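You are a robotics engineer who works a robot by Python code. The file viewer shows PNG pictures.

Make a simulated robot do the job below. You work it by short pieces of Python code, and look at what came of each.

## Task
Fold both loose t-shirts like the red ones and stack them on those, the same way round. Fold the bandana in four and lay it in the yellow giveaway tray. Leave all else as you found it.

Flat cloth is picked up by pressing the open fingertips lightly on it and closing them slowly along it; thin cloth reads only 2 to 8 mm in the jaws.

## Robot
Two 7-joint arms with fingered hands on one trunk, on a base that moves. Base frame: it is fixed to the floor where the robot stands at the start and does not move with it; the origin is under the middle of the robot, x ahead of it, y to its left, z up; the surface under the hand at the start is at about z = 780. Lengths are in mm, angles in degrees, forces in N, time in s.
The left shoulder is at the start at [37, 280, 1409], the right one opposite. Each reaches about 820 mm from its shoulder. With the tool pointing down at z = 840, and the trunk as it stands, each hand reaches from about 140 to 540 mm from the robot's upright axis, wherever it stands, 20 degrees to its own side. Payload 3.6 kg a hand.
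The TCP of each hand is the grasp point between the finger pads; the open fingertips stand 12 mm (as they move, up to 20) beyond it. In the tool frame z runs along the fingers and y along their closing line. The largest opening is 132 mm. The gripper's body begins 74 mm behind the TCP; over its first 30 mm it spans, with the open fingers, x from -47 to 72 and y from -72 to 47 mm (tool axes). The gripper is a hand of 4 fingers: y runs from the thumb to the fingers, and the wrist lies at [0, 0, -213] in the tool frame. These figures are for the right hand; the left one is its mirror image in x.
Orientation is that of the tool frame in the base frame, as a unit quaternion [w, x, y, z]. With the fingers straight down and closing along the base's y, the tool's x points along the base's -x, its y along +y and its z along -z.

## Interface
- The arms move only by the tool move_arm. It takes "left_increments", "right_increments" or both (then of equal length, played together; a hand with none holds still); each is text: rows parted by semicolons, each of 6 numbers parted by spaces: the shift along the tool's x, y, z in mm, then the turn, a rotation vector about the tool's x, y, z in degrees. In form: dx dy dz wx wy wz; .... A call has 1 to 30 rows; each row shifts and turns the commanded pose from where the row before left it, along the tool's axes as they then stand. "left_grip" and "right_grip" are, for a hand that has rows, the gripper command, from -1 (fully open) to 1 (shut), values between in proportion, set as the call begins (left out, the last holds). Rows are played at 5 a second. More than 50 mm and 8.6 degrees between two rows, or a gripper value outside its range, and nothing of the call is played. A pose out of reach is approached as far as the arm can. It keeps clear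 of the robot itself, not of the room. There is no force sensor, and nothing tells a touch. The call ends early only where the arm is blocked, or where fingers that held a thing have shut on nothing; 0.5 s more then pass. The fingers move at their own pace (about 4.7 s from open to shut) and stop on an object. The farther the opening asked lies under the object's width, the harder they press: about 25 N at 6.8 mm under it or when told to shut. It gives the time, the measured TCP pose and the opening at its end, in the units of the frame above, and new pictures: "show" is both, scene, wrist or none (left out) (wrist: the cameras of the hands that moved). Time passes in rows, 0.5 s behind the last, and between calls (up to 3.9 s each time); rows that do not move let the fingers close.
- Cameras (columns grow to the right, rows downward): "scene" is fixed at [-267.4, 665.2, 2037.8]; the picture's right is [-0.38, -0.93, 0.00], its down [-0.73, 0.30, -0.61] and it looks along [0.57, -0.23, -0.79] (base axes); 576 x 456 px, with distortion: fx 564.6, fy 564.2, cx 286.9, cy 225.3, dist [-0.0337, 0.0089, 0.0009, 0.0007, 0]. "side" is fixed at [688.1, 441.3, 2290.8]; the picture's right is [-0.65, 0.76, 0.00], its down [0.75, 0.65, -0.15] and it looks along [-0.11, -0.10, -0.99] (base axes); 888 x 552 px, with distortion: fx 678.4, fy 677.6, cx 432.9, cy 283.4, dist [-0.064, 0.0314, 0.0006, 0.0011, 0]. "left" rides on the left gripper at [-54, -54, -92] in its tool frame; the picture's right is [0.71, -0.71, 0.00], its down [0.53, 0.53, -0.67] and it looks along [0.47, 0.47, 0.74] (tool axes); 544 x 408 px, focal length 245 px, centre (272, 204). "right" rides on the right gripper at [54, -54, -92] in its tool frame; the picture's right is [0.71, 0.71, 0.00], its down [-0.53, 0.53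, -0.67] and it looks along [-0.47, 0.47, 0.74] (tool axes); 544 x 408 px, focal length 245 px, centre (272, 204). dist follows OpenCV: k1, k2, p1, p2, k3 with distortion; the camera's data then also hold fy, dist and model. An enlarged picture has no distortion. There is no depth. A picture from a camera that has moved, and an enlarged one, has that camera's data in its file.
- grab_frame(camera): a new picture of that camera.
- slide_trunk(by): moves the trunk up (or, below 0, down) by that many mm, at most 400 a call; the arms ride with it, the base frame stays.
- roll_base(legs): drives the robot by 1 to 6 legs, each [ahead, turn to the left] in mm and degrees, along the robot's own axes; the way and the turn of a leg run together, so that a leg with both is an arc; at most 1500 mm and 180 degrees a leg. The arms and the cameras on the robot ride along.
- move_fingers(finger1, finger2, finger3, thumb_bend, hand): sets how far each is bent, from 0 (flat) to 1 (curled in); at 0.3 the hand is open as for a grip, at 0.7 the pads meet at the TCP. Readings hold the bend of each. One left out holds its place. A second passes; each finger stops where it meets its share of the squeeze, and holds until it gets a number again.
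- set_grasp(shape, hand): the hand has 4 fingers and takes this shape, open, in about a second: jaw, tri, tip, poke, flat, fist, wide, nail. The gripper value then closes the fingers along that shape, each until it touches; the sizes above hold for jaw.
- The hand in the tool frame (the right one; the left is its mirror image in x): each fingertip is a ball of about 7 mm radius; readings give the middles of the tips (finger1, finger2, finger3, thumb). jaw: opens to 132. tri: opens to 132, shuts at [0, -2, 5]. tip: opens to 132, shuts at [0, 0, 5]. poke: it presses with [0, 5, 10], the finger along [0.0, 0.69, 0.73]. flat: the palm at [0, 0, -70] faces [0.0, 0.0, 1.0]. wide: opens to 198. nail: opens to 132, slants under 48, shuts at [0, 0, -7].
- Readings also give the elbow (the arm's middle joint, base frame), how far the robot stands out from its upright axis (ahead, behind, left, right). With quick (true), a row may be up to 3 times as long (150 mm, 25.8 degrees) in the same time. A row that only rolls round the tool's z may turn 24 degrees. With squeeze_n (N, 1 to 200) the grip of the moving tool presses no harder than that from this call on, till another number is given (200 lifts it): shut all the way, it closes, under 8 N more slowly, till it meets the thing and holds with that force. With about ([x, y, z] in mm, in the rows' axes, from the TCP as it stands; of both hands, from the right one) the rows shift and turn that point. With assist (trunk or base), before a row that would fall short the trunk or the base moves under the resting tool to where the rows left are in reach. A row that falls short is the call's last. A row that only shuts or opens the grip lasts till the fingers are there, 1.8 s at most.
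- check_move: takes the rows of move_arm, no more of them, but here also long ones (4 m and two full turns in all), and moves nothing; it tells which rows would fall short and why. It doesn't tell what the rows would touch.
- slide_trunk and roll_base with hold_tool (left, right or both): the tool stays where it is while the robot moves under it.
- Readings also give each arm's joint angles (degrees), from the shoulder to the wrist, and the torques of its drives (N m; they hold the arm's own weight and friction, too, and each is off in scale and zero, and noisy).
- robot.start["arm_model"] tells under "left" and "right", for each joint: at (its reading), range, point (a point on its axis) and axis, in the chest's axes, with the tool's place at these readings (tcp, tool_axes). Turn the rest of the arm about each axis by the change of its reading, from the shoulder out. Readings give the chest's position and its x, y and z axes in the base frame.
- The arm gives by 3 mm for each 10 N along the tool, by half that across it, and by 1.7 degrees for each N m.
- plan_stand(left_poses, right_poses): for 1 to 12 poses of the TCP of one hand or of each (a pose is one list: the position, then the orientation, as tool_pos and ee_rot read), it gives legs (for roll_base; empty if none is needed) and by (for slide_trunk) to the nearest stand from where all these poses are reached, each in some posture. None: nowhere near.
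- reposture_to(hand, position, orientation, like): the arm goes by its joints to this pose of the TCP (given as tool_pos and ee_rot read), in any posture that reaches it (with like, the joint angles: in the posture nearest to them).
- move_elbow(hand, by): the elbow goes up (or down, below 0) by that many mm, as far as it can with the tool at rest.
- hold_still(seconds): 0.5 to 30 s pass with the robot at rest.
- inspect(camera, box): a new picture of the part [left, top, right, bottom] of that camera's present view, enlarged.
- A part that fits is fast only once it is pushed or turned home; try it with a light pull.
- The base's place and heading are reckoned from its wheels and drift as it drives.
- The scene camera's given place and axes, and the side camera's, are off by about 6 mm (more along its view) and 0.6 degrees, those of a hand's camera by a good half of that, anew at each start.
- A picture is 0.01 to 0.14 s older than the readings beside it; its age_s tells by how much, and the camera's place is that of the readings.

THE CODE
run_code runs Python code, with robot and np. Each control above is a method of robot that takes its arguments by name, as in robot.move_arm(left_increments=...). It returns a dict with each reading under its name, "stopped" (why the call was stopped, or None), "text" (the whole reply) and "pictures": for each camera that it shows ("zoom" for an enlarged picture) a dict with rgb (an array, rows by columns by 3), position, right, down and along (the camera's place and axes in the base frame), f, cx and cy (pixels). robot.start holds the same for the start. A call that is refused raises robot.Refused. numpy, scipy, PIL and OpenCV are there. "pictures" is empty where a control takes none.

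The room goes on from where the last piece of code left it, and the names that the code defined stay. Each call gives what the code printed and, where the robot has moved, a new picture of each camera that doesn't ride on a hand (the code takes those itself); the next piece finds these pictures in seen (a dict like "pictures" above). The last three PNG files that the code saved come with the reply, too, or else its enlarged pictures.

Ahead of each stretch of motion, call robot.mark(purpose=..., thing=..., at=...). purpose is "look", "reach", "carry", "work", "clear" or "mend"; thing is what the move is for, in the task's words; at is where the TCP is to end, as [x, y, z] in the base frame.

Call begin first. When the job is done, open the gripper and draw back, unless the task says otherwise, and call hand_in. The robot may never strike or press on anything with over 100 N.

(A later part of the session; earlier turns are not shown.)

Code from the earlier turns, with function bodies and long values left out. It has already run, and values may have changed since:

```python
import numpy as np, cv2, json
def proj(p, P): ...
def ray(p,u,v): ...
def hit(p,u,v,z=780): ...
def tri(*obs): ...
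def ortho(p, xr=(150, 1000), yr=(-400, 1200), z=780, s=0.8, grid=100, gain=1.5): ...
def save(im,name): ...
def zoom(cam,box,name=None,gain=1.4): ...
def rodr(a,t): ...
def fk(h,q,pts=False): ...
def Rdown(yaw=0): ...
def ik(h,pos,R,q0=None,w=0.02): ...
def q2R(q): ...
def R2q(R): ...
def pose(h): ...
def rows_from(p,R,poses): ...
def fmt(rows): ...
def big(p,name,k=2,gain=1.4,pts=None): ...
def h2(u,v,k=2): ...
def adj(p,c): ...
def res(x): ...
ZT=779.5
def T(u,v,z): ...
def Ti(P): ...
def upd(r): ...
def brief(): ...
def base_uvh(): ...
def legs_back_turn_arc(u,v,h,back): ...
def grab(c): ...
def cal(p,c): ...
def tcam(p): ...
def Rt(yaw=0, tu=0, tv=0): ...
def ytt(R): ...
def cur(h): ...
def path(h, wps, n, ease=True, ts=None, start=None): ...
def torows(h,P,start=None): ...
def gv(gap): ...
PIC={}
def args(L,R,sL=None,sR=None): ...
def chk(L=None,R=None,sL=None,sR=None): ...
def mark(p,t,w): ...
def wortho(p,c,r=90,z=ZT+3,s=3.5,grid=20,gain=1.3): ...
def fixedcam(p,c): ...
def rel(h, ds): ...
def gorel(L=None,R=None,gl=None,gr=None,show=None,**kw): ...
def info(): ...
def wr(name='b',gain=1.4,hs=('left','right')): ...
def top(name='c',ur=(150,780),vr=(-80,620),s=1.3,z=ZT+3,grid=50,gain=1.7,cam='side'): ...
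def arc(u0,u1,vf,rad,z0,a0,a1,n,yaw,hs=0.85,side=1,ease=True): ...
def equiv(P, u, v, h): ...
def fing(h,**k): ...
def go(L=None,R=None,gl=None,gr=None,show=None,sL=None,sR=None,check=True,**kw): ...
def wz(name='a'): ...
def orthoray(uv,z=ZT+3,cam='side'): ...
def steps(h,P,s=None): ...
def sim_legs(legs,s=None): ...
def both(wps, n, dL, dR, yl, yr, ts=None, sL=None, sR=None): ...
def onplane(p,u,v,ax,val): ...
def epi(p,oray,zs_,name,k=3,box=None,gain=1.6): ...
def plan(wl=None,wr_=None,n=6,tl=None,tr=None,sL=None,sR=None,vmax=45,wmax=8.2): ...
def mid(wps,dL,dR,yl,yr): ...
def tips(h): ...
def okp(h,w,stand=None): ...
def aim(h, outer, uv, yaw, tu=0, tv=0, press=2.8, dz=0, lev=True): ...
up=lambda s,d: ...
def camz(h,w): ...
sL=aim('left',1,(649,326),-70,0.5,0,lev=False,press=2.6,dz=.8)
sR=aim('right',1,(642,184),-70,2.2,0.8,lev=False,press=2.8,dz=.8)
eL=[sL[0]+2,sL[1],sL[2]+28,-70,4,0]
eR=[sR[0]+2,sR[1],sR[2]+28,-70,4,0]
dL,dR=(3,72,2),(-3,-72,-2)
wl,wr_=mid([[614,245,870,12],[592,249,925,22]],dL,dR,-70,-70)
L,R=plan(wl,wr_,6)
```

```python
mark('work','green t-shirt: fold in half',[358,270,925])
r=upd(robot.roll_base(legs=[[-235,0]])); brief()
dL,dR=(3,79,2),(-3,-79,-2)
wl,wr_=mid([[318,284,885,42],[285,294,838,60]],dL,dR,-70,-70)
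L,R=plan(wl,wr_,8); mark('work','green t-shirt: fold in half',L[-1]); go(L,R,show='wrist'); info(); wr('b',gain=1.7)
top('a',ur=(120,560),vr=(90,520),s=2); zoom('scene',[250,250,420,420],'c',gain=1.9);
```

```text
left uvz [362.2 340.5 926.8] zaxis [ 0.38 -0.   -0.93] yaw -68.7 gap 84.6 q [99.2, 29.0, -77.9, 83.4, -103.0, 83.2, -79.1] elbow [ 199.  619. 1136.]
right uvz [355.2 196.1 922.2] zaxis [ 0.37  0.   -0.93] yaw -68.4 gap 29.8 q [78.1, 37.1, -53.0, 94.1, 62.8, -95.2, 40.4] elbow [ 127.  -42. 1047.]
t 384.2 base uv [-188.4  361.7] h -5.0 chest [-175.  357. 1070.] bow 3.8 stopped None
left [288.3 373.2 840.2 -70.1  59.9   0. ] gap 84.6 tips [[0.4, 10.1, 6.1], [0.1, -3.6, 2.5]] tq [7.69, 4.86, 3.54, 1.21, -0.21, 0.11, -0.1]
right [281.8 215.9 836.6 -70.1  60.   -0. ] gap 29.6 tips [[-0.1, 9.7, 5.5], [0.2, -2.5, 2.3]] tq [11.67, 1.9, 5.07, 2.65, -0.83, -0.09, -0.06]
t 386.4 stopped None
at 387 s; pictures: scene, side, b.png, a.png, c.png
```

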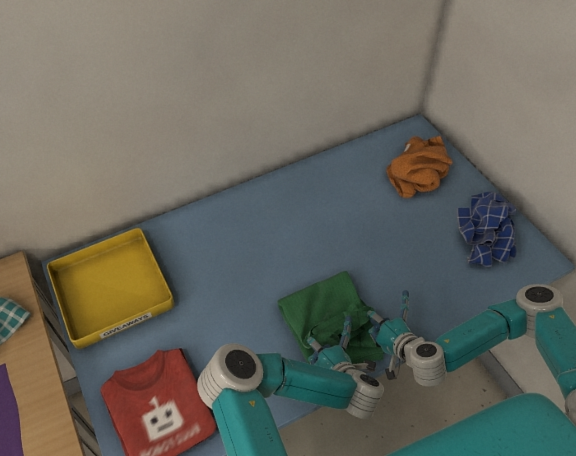

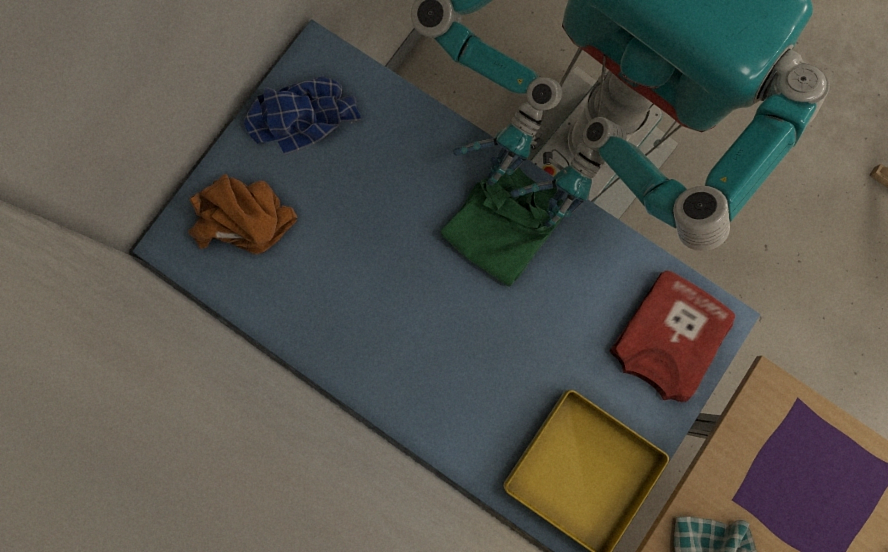

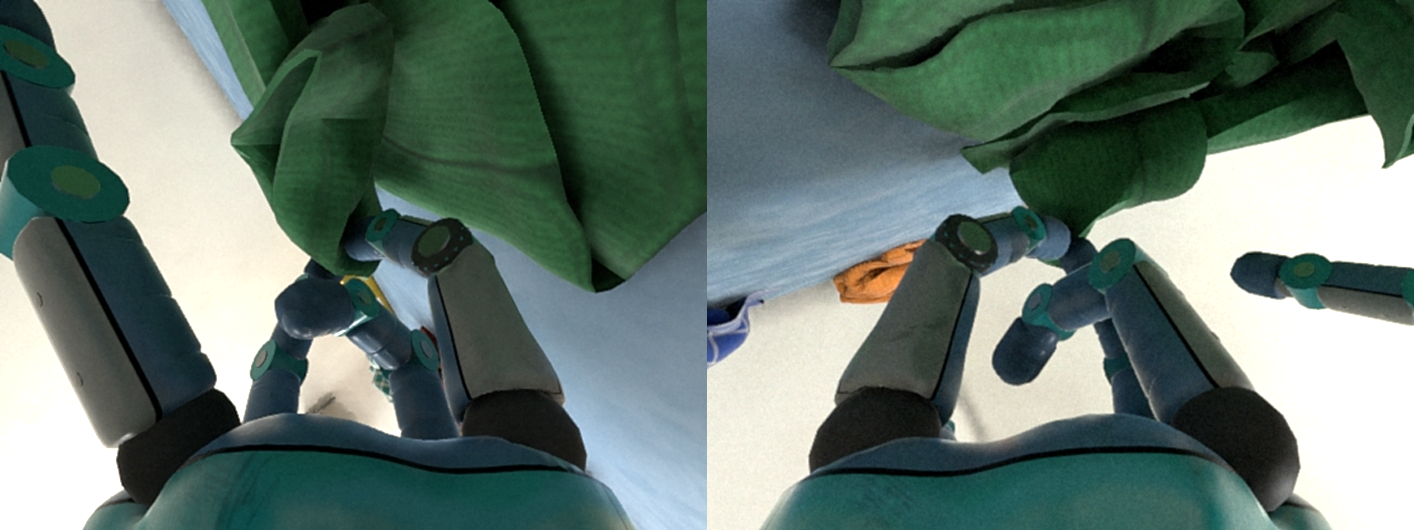

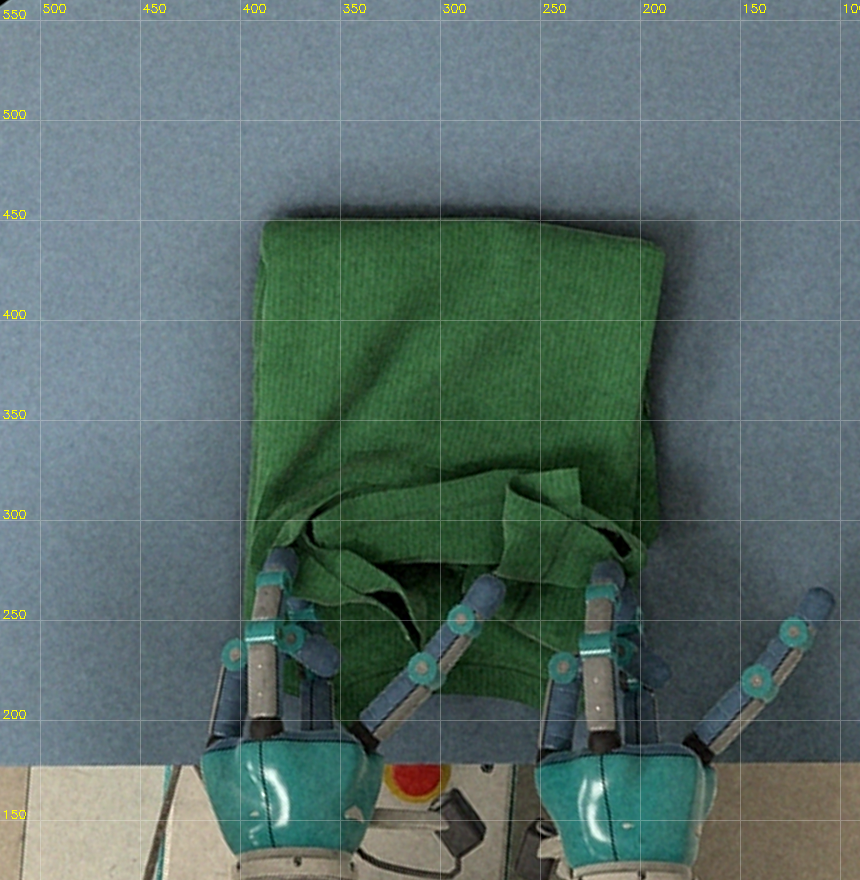

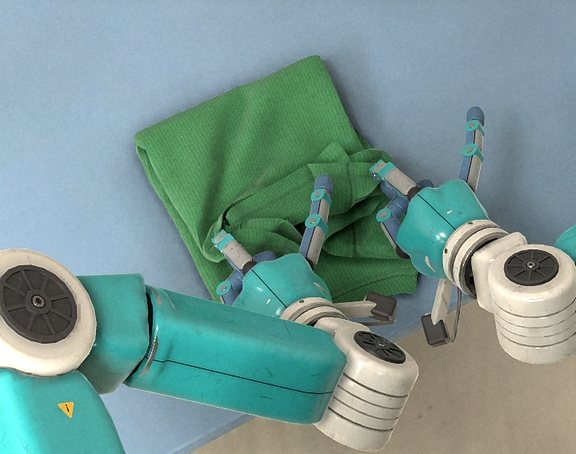

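```python
mark('clear','green t-shirt',[250,294,870])
fing('left',finger2=0.55,thumb_bend=0.62); fing('right',finger2=0.55,thumb_bend=0.62)
wl,wr_=mid([[258,294,836,60],[245,294,868,45]],dL,dR,-70,-70)
L,R=plan(wl,wr_,6); go(L,R,show='wrist'); info(); wr('b',gain=1.7)
top('a',ur=(120,560),vr=(90,520),s=2); zoom('scene',[250,250,420,420],'c',gain=1.9);
```

```text
left [0.0, 0.56, 1.0, 0.63] [[-99.4, -0.2, -11.1], [-0.5, 30.0, 4.5], [-16.6, -0.9, -38.4], [0.4, -16.0, 2.5]]
right [1.0, 0.56, 0.01, 0.62] [[-17.0, 0.0, -37.5], [0.0, 31.4, 5.4], [-98.3, -0.5, -10.5], [0.3, -16.0, 2.4]]
left [247.9 372.1 869.6 -69.7  45.3   0. ] gap 87.0 tips [[0.0, 31.4, 6.3], [0.7, -20.1, 6.0]] tq [7.37, 5.47, 3.41, 0.78, -0.27, 0.09, -0.09]
right [242.8 214.4 865.8 -69.9  45.2   0. ] gap 36.5 tips [[0.0, 31.4, 5.4], [0.1, -19.2, 4.9]] tq [11.29, 2.22, 5.32, 1.86, -0.63, 0.08, 0.03]
t 392.1 stopped None
at 392 s; pictures: scene, side, b.png, a.png, c.png
```

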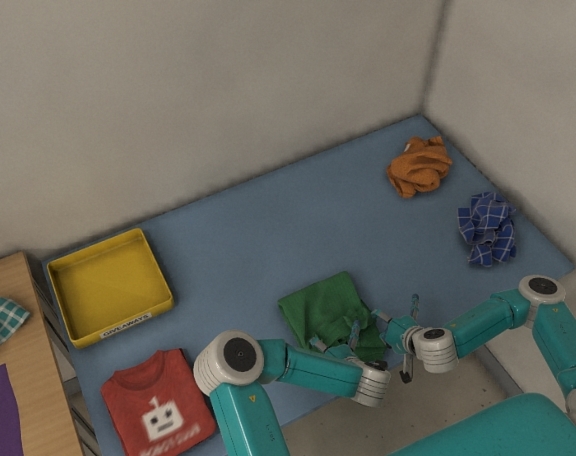

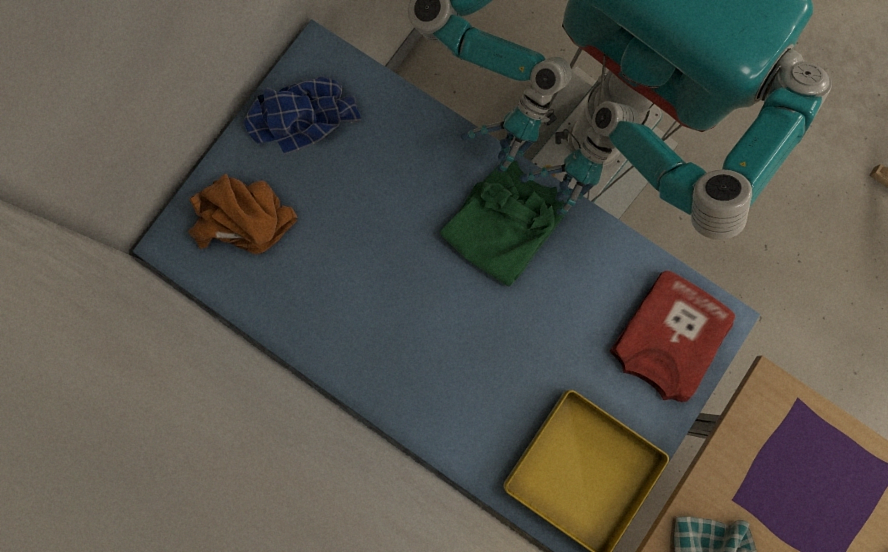

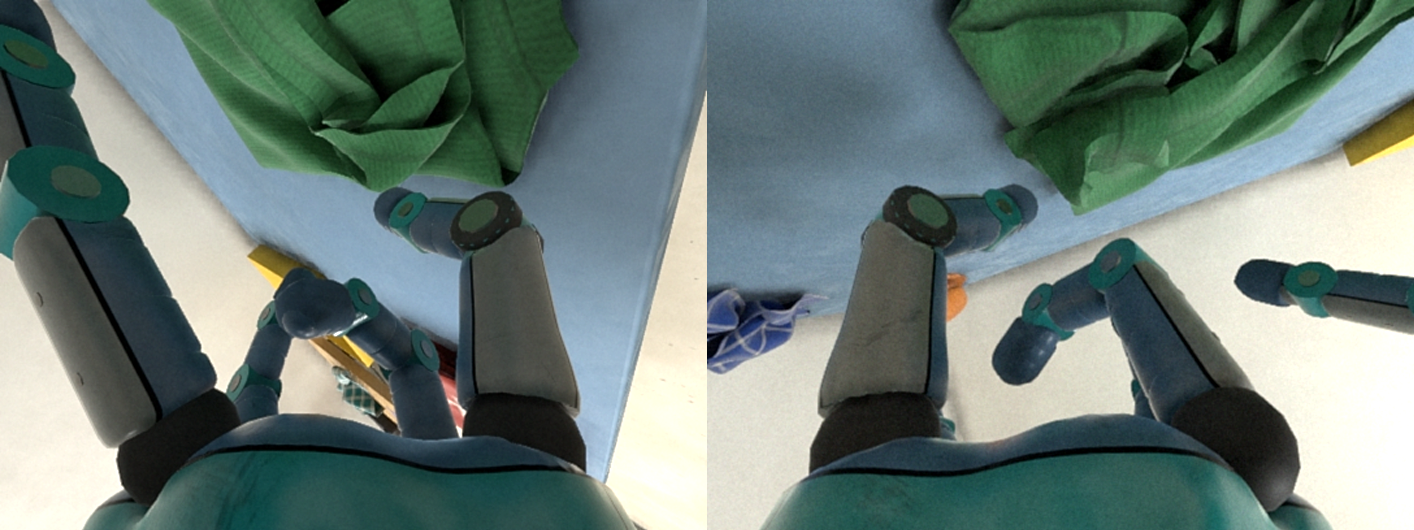

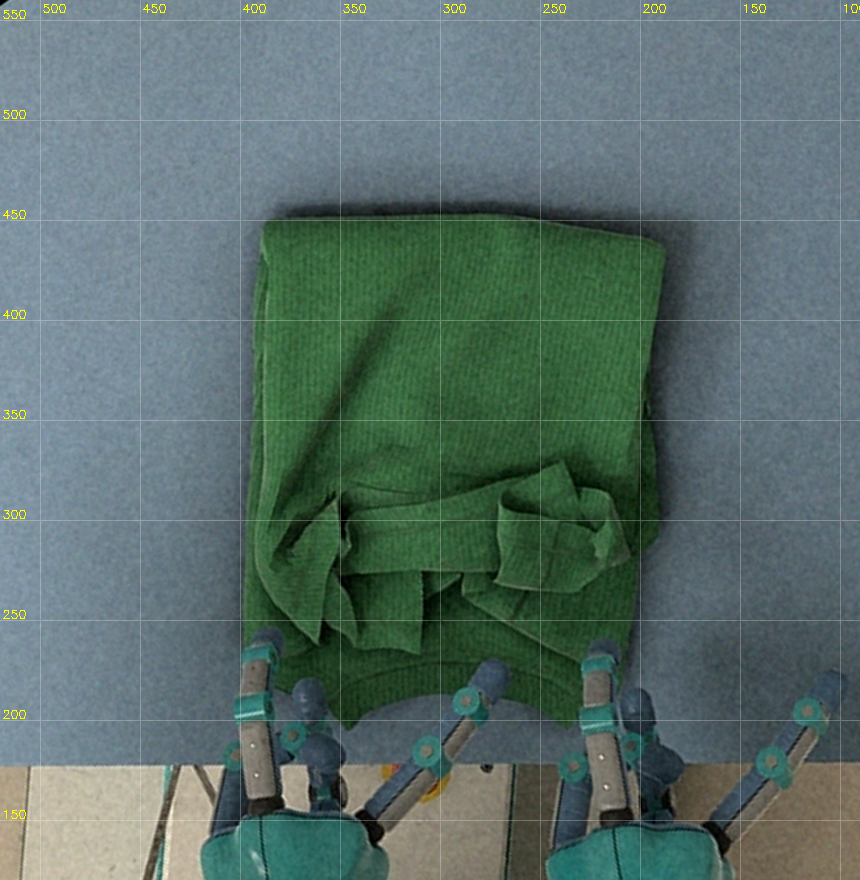

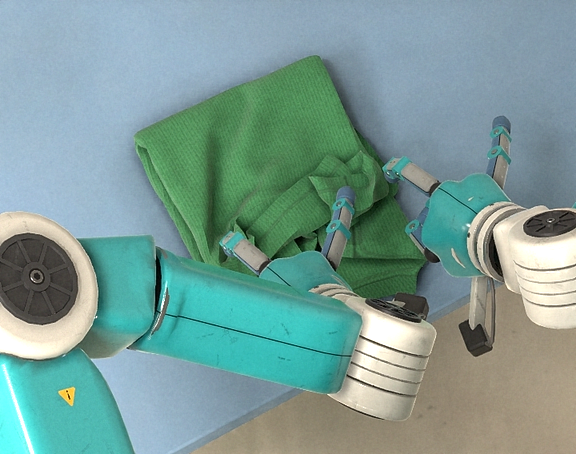

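```python
ps=fixedcam(zoom('scene',[290,285,390,365]),'scene')
rays=[orthoray(x) for x in [(328,238),(313,351),(238,361),(268,272),(450,386),(436,188)]]
im=np.clip(cv2.resize(ps['rgb'],None,fx=2,fy=2,interpolation=cv2.INTER_CUBIC)*2.0,0,255).astype(np.uint8)
for o in rays:
    for z in(790,810,830):
        u,v=proj(ps,hit(*o,z)); c=(int((u+.5)*2),int((v+.5)*2)); cv2.circle(im,c,3,(255,0,255),-1); cv2.putText(im,str(z),(c[0]+5,c[1]),cv2.FONT_HERSHEY_SIMPLEX,0.4,(255,255,0),1)
save(im,'a')
epi(grab('right'),rays,[790,810,830],'b',k=4,box=[170,0,460,200],gain=1.8)
epi(grab('left'),rays,[790,810,830],'c',k=4,box=[130,0,460,180],gain=1.8)
```

```text
at 392 s; pictures: a.png, b.png, c.png
```

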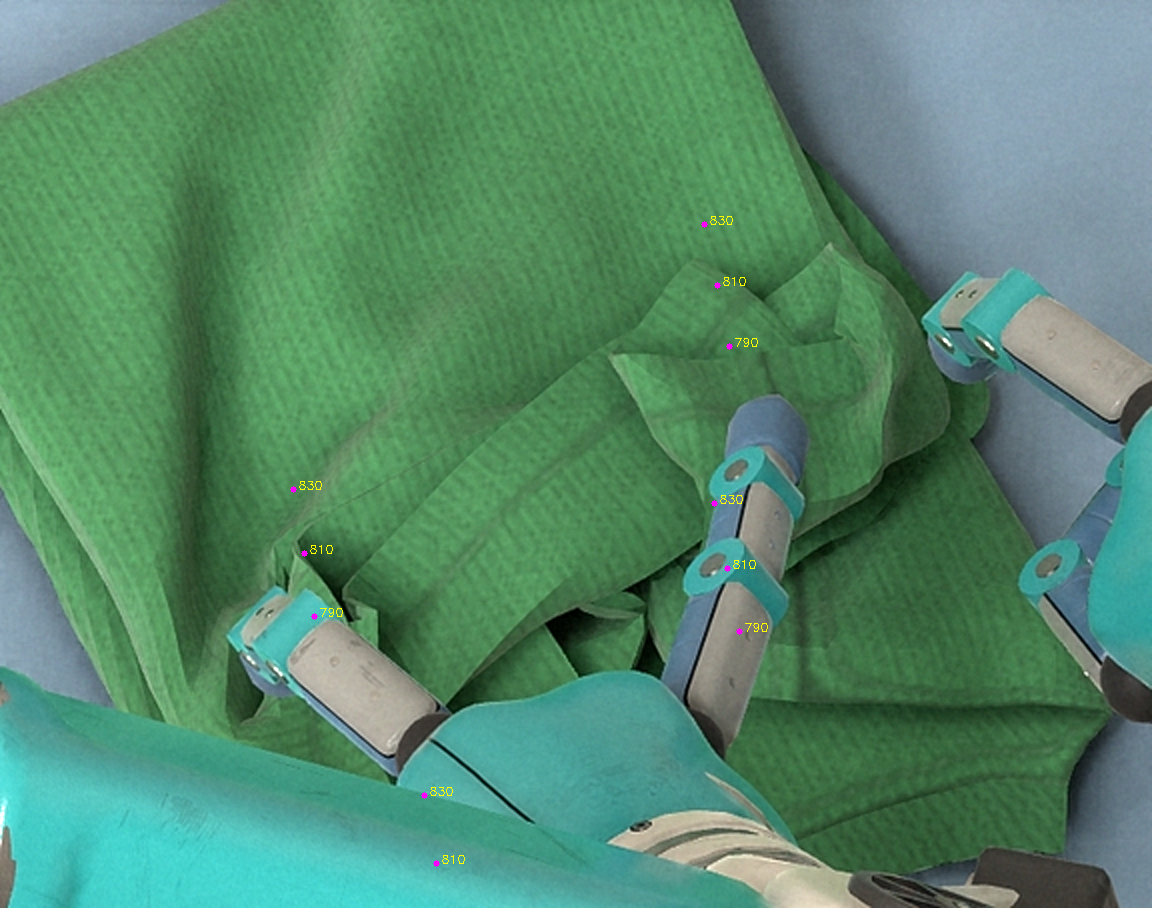

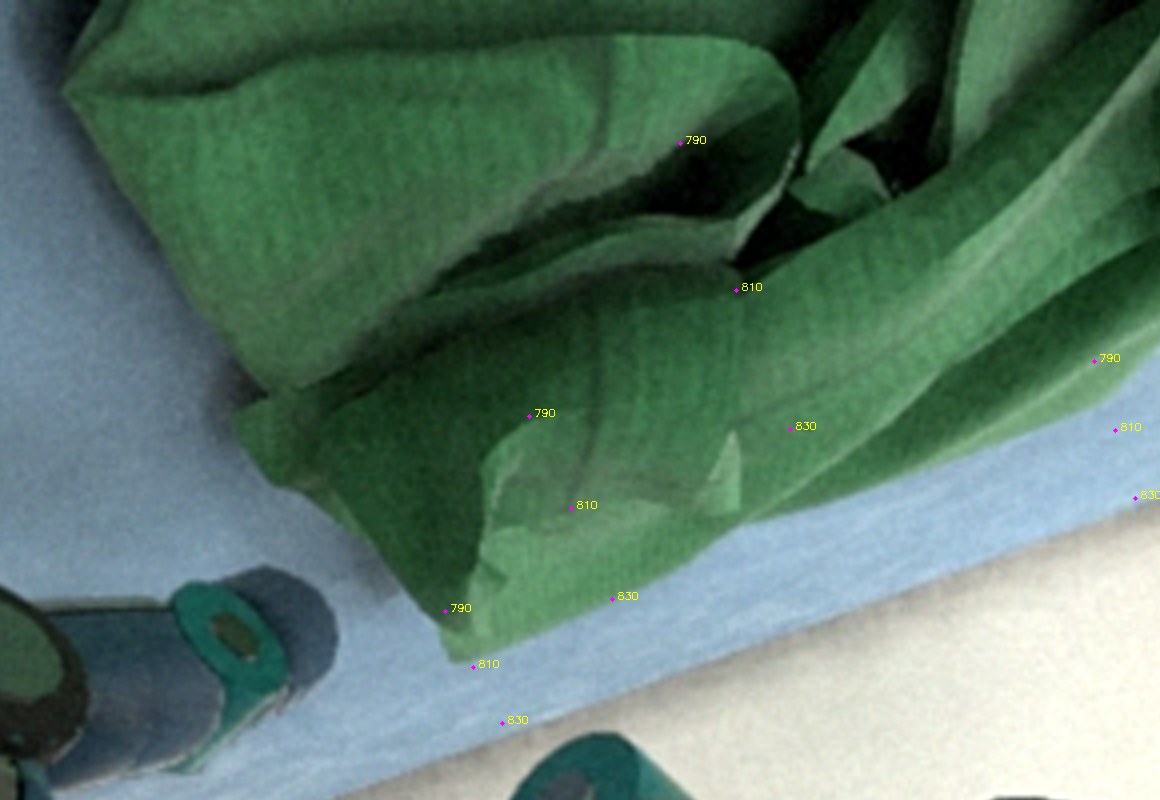

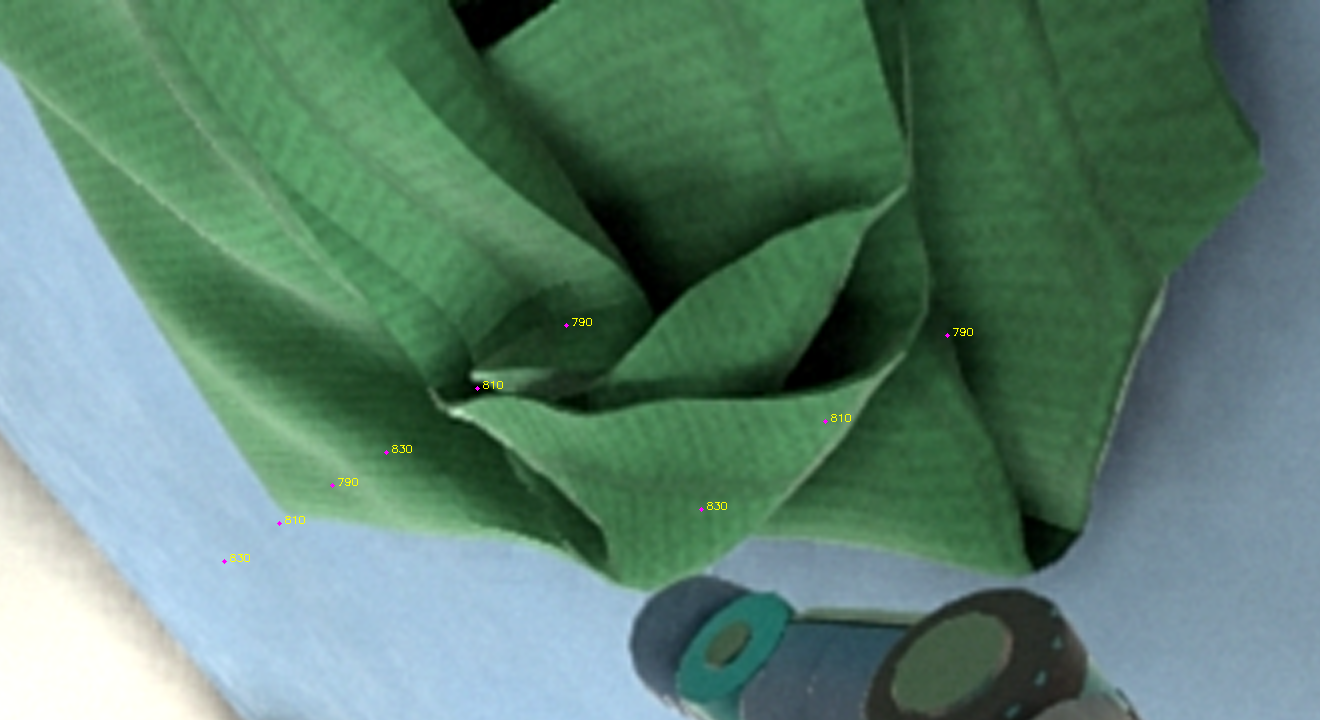

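```python
mark('work','green t-shirt: stroke the hem flat',[228,290,815])
fing('left',finger2=0.44,thumb_bend=0.44)
L,R=plan([[320,325,880,-30,25,0],[358,288,850,0,14,0],[350,287,823,0,12,0]],[[240,120,880,-70,25,0]],n=11)
L2,_=plan([[300,287,821,0,12,0],[255,288,816,0,12,0],[228,289,816,0,12,0]],None,n=7,sL=L[-1])
R=np.r_[R,np.tile(R[-1],(len(L2),1))]; L=np.r_[L,L2]
go(L,R,show='wrist'); info(); wr('b',gain=1.7)
top('a',ur=(120,560),vr=(90,520),s=2); zoom('scene',[250,250,420,420],'c',gain=1.9);
```

```text
left [0.0, 0.44, 1.0, 0.45] [[-99.4, -0.2, -11.1], [0.4, 49.0, 4.6], [-16.6, -0.9, -38.4], [-0.3, -48.3, 4.7]]
left [227.1 288.8 816.6  -0.2  12.1  -0.3] gap 96.5 tips [[0.1, 50.7, 4.7], [-0.3, -48.3, 4.7]] tq [9.24, 4.71, 4.19, 1.22, 0.02, -0.08, -0.15]
right [239.6 120.  880.4 -69.8  24.8   0.1] gap 36.5 tips [[0.0, 31.4, 5.4], [0.1, -19.2, 4.9]] tq [11.28, 3.51, 5.61, 1.02, -0.3, 0.09, 0.06]
t 398.1 stopped None
at 398 s; pictures: scene, side, b.png, a.png, c.png
```

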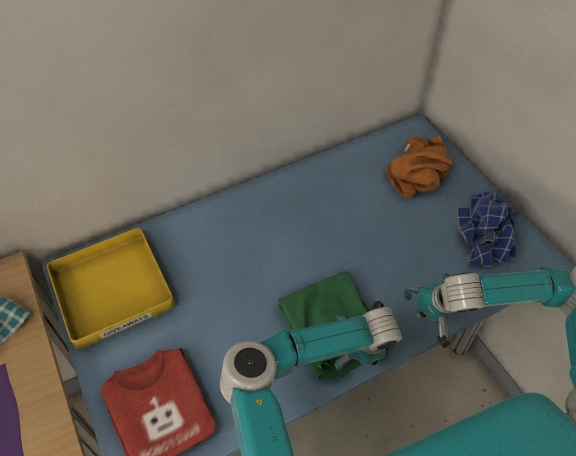

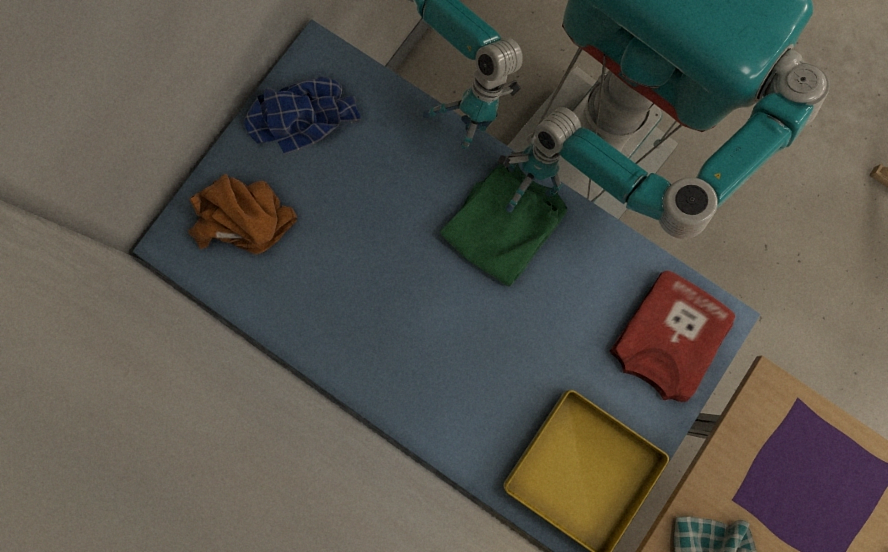

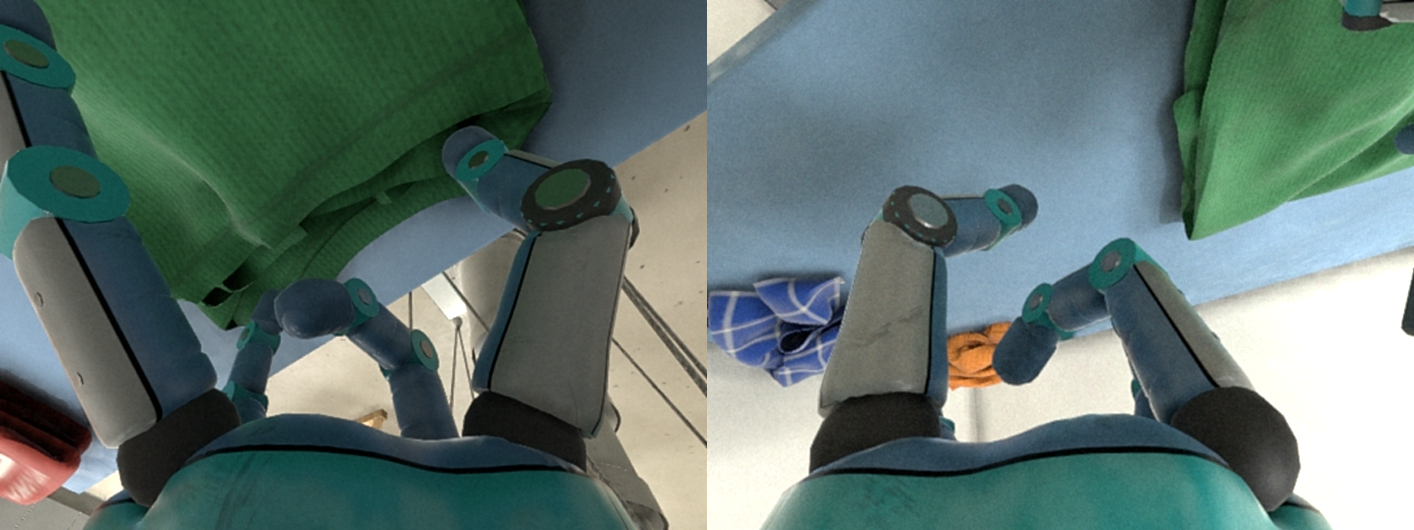

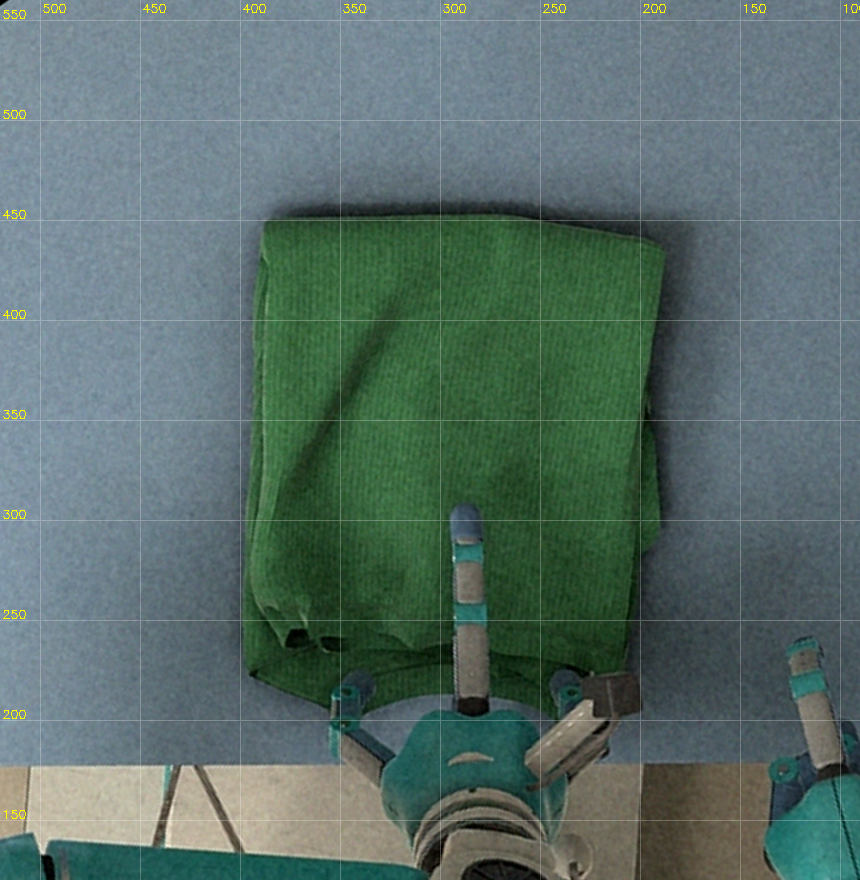

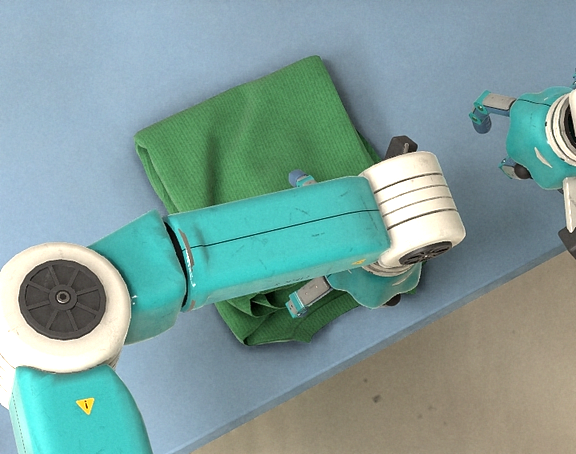

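```python
mark('reach','green t-shirt: collar end of the folded shirt',[257,370,800])
L,R=plan([[232,320,850,-25,10,0],[257,370,838,-70,2,0]],[[246,180,862,-70,12,0],[252,229,836,-70,2,0]],n=11)
go(L,R); fing('left',finger2=0.53,thumb_bend=0.53); fing('right',finger2=0.53,thumb_bend=0.53); info()
for h in('left','right'): PIC[h]=grab(h)
save(np.hstack([wortho(PIC['left'],(250,360),r=70,s=4,z=ZT+5),wortho(PIC['right'],(250,235),r=70,s=4,z=ZT+5)]),'a'); wr('b',gain=1.7)
```

```text
left [0.0, 0.53, 1.0, 0.53] [[-99.4, -0.2, -11.1], [0.3, 35.0, 6.0], [-16.6, -0.9, -38.4], [0.5, -34.7, 5.0]]
right [1.0, 0.53, 0.01, 0.53] [[-17.0, 0.0, -37.5], [0.0, 35.0, 4.9], [-98.3, -0.5, -10.5], [-0.1, -34.9, 5.3]]
left [257.5 370.1 838.1 -69.7   1.7   0.4] gap 90.9 tips [[0.3, 35.0, 6.0], [0.5, -34.7, 5.0]] tq [9.38, 5.35, 4.21, 1.34, 0.05, -0.12, -0.11]
right [252.2 229.2 836.6 -70.3   2.2   0.2] gap 43.8 tips [[0.0, 35.0, 4.9], [-0.1, -34.9, 5.3]] tq [13.86, 2.54, 5.89, 1.74, 0.04, 0.04, 0.06]
t 402.8 stopped None
at 403 s; pictures: scene, side, a.png, b.png
```

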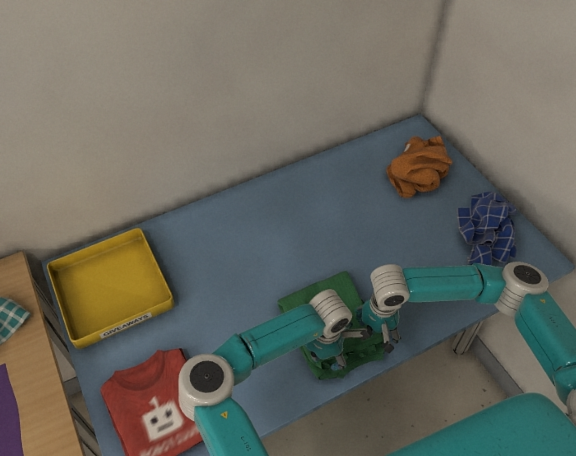

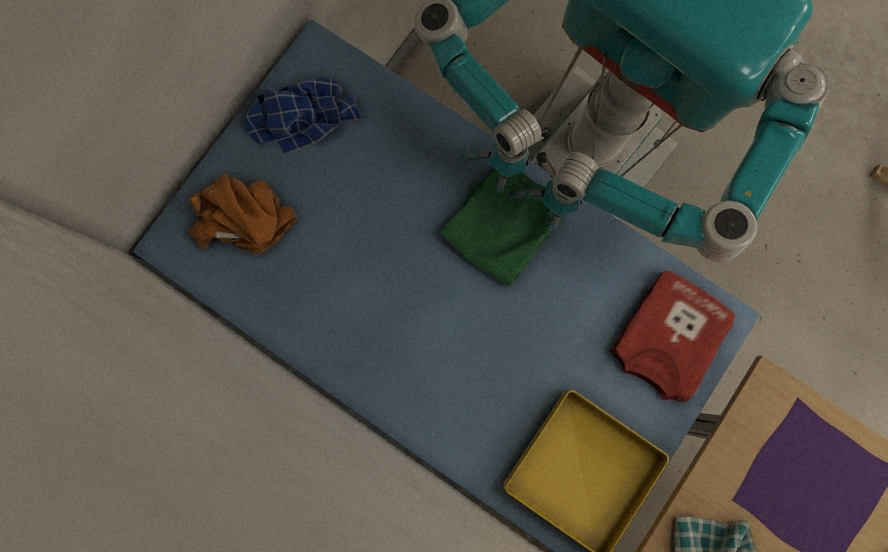

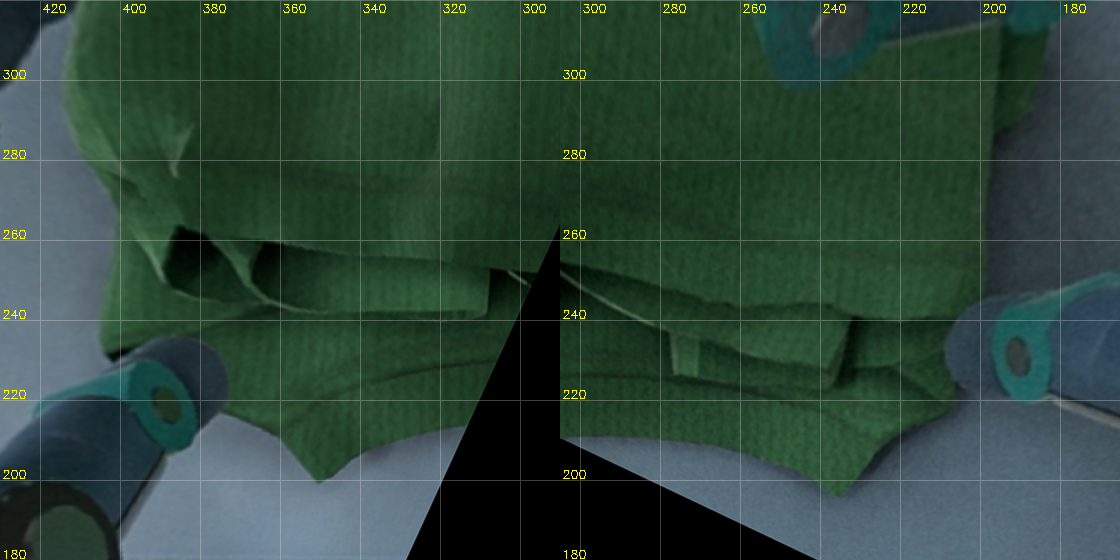

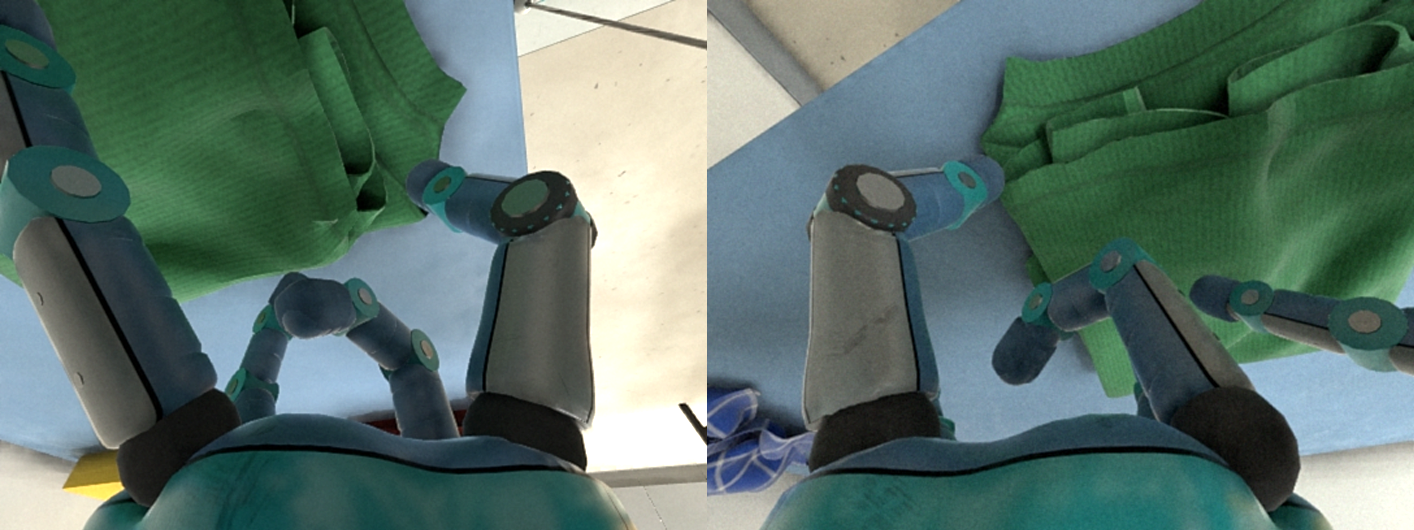

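```python
sL=aim('left',3,(223,362),-70,3.2,1,lev=False,press=2.6); sR=aim('right',3,(218,221),-70,2.2,0.7,lev=False,press=2.6)
mark('reach','green t-shirt: collar end of the folded shirt',sL)
L,R=plan([up(sL,20),sL],[up(sR,20),sR],n=5); go(L,R); print(tips('left')[1::2].round(1),tips('right')[1::2].round(1))
mark('carry','green t-shirt',up(sL,50))
fing('left',finger2=0.74,thumb_bend=0.74); fing('right',finger2=0.74,thumb_bend=0.74); wz('a')
```

```text
[[288.5 385.2 796.5]
 [223.3 361.8 792.1]] [[282.7 245.8 793.2]
 [218.6 221.5 788.4]]
left [0.0, 0.59, 1.0, 0.74] [[-99.4, -0.2, -11.1], [0.3, 24.6, 7.1], [-16.6, -0.9, -38.4], [0.1, -1.9, 1.3]]
right [1.0, 0.6, 0.01, 0.76] [[-17.0, 0.0, -37.5], [-0.1, 22.2, 7.4], [-98.3, -0.5, -10.5], [0.2, 0.2, 1.0]]
at 408 s; pictures: scene, side, a.png
```

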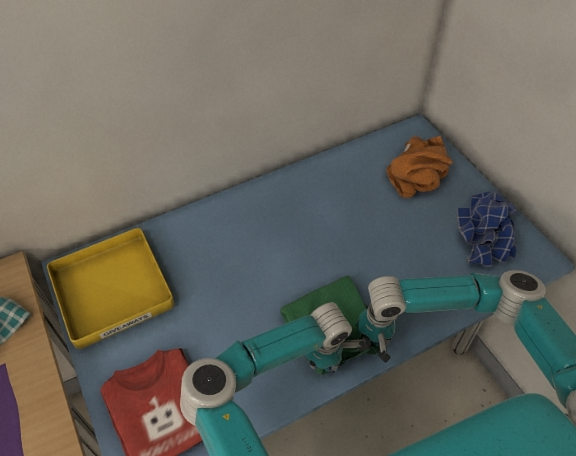

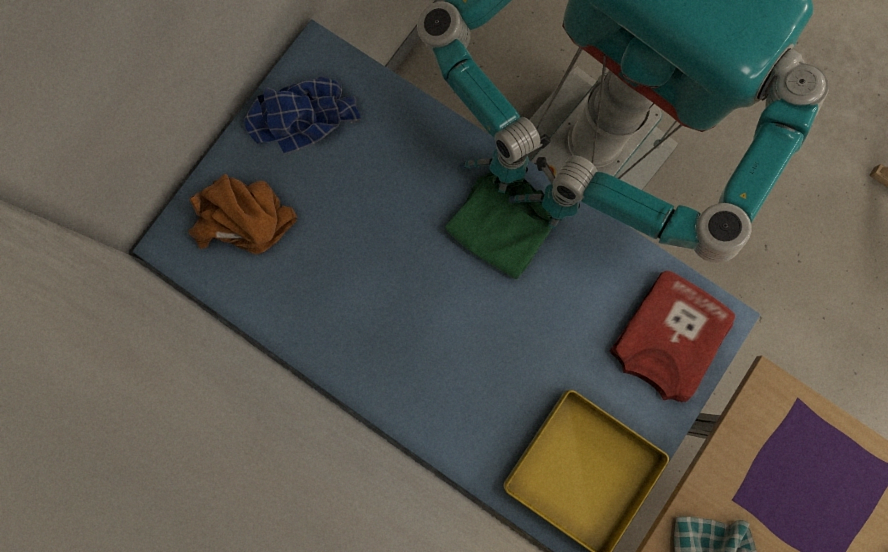

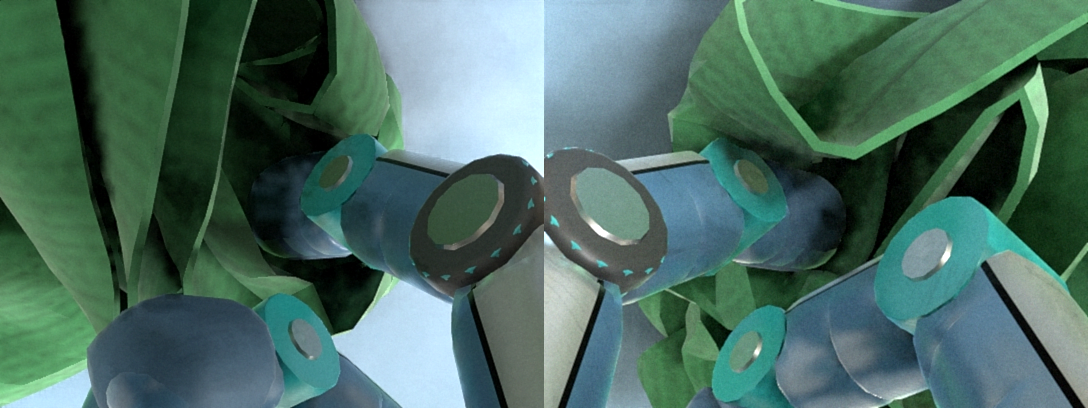

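```python
gorel([[0,0,3],[0,0,3]],[[0,0,3],[0,0,3]])
fing('left',finger2=0.74); fing('right',finger2=0.74)
cl,cr=cur('left'),cur('right')
L,R=plan([[cl[0]+10,cl[1],cl[2]+45,-70,0,0]],[[cr[0]+10,cr[1],cr[2]+45,-70,0,0]],n=4); go(L,R,show='wrist'); info(); wr('b',gain=1.7); wz('a')
zoom('scene',[280,280,410,390],'c',gain=1.9);
```

```text
left [0.0, 0.65, 1.0, 0.72] [[-99.4, -0.2, -11.1], [0.9, 14.2, 7.2], [-16.6, -0.9, -38.4], [-0.1, -2.7, 1.3]]
right [1.0, 0.65, 0.01, 0.73] [[-17.0, 0.0, -37.5], [0.7, 13.9, 7.0], [-98.3, -0.5, -10.5], [-0.1, -2.3, 1.1]]
left [264.2 372.5 847.  -70.3  -0.1   0.1] gap 84.6 tips [[-0.3, 12.9, 7.0], [-0.1, -2.7, 1.3]] tq [9.44, 6.02, 4.08, 1.43, 0.06, -0.15, -0.05]
right [261.  232.8 842.8 -70.2   0.1  -0.1] gap 29.1 tips [[-0.6, 12.7, 7.0], [-0.2, -2.7, 2.4]] tq [14.24, 2.16, 5.97, 1.76, 0.1, -0.05, 0.02]
t 415.3 stopped None
at 418 s; pictures: scene, side, b.png, a.png, c.png
```

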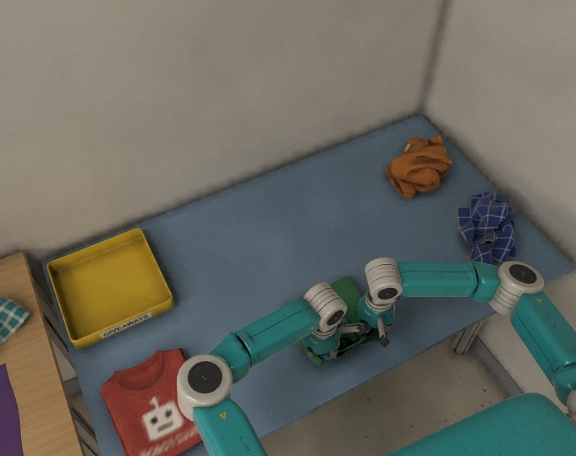

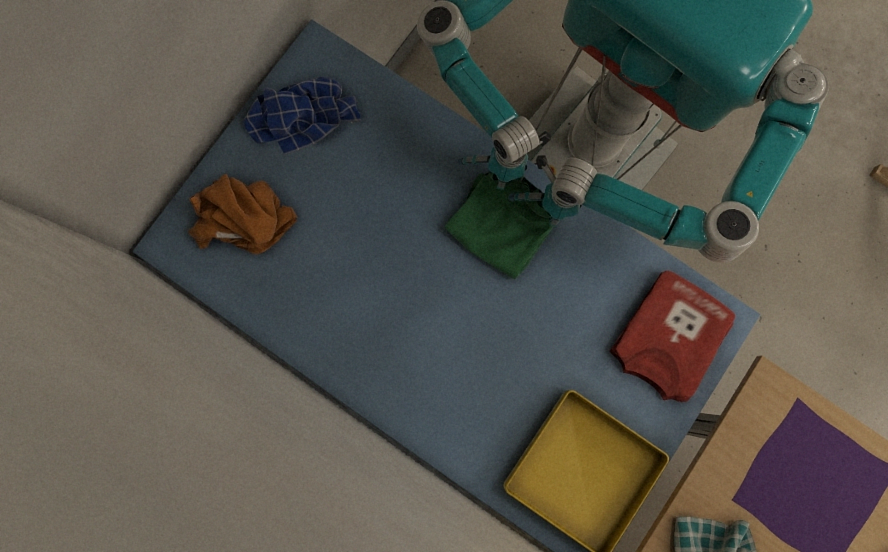

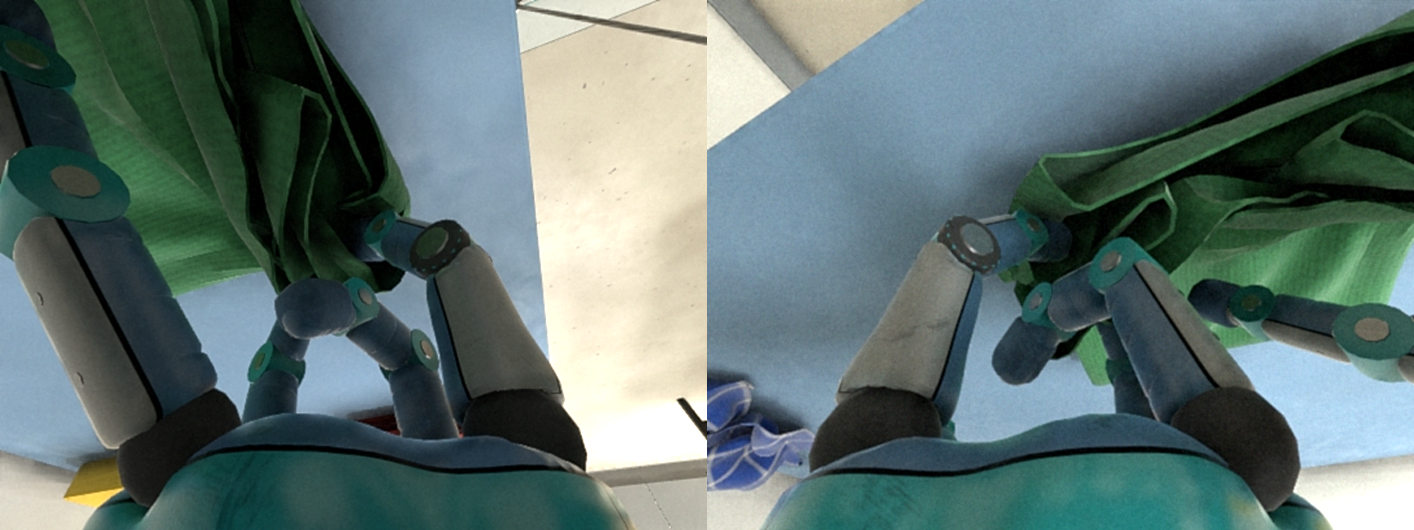

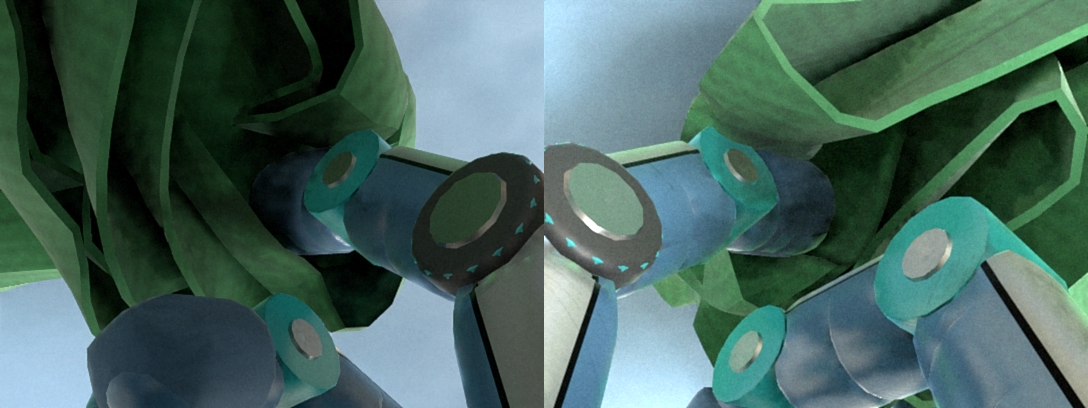

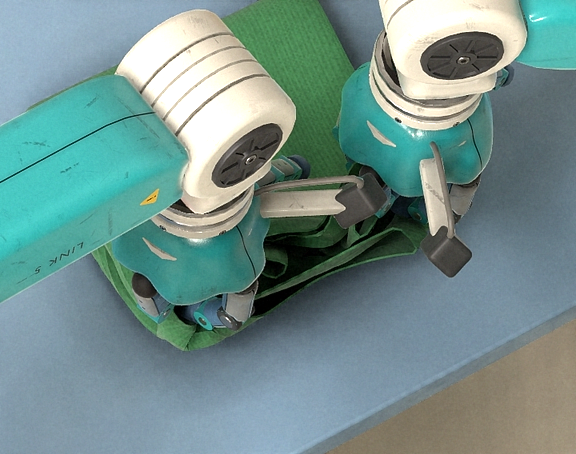

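```python
dL,dR=(1.5,71,2),(-1.5,-71,-2)
wl,wr_=mid([[295,304,915,4],[350,308,985,8],[385,315,1035,10]],dL,dR,-70,-70)
L,R=plan(wl,wr_,8); mark('carry','green t-shirt',L[-1]); go(L,R,show='wrist'); info(); wr('b',gain=1.7)
zoom('scene',[240,230,420,390],'c',gain=1.9)
def okpath(wl,wr_,stand,dz=0,n=24):
    f=lambda W:[list(x) for x in equiv(np.array(W,float)-[0,0,dz,0,0,0],*stand)]
    L=path('left',f(wl),n); R=path('right',f(wr_),n)
    t=robot.check_move(**args(L,R))['text']
    return 'ok' if 'fall short' not in t else ' | '.join(l[:5]+l[l.find('short:')+6:][:110] for l in t.split('\n') if 'fall short' in l)
wl,wr_=mid([[220,752,1030,10],[290,752,945,0],[350,752,890,-15],[398,752,852,-30]],dL,dR,-68,-68)
for st in([-72,531,21],[-40,560,20],[-30,600,10],[-60,620,10],[-80,650,5]):
    for dz in(0,100): print(st,dz,okpath(wl,wr_,st,dz))
```

```text
left [ 386.7  386.6 1036.3  -69.9    9.7    0. ] gap 84.6 tips [[-0.3, 12.9, 7.0], [-0.1, -2.7, 1.3]] tq [10.45, 6.9, 3.35, 0.46, -0.14, -0.21, -0.02]
right [ 384.6  244.  1032.3  -69.7    9.7   -0.2] gap 29.1 tips [[-0.6, 12.7, 7.0], [-0.2, -2.7, 2.4]] tq [15.48, 4.02, 4.55, 1.16, -0.21, 0.14, 0.08]
t 420.2 stopped None
[-72, 531, 21] 0 left  row 23, 24 (row 23: the arm is stretched; short by 6.0 mm and 2.0 degrees; no clear posture reaches the last 
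[-72, 531, 21] 100 left  row 22, 23, 24 (row 22: the arm is stretched; short by 5.0 mm and 1.0 degrees; the last pose is in reach with
[-40, 560, 20] 0 ok
[-40, 560, 20] 100 left  row 24 (row 24: the arm is stretched; short by 3.0 mm and 1.0 degrees; the last pose is in reach with the tru
[-30, 600, 10] 0 ok
[-30, 600, 10] 100 left  row 12, 13 (row 12: joint 4, 6 at its end (1 is at the shoulder); short by 17.0 mm and 0.0 degrees; another p
[-60, 620, 10] 0 ok
[-60, 620, 10] 100 ok
[-80, 650, 5] 0 ok
[-80, 650, 5] 100 right row 24 (row 24: the arm is stretched; short by 5.0 mm and 1.0 degrees; the last pose is in reach with the tru
at 422 s; pictures: scene, side, b.png, c.png
```

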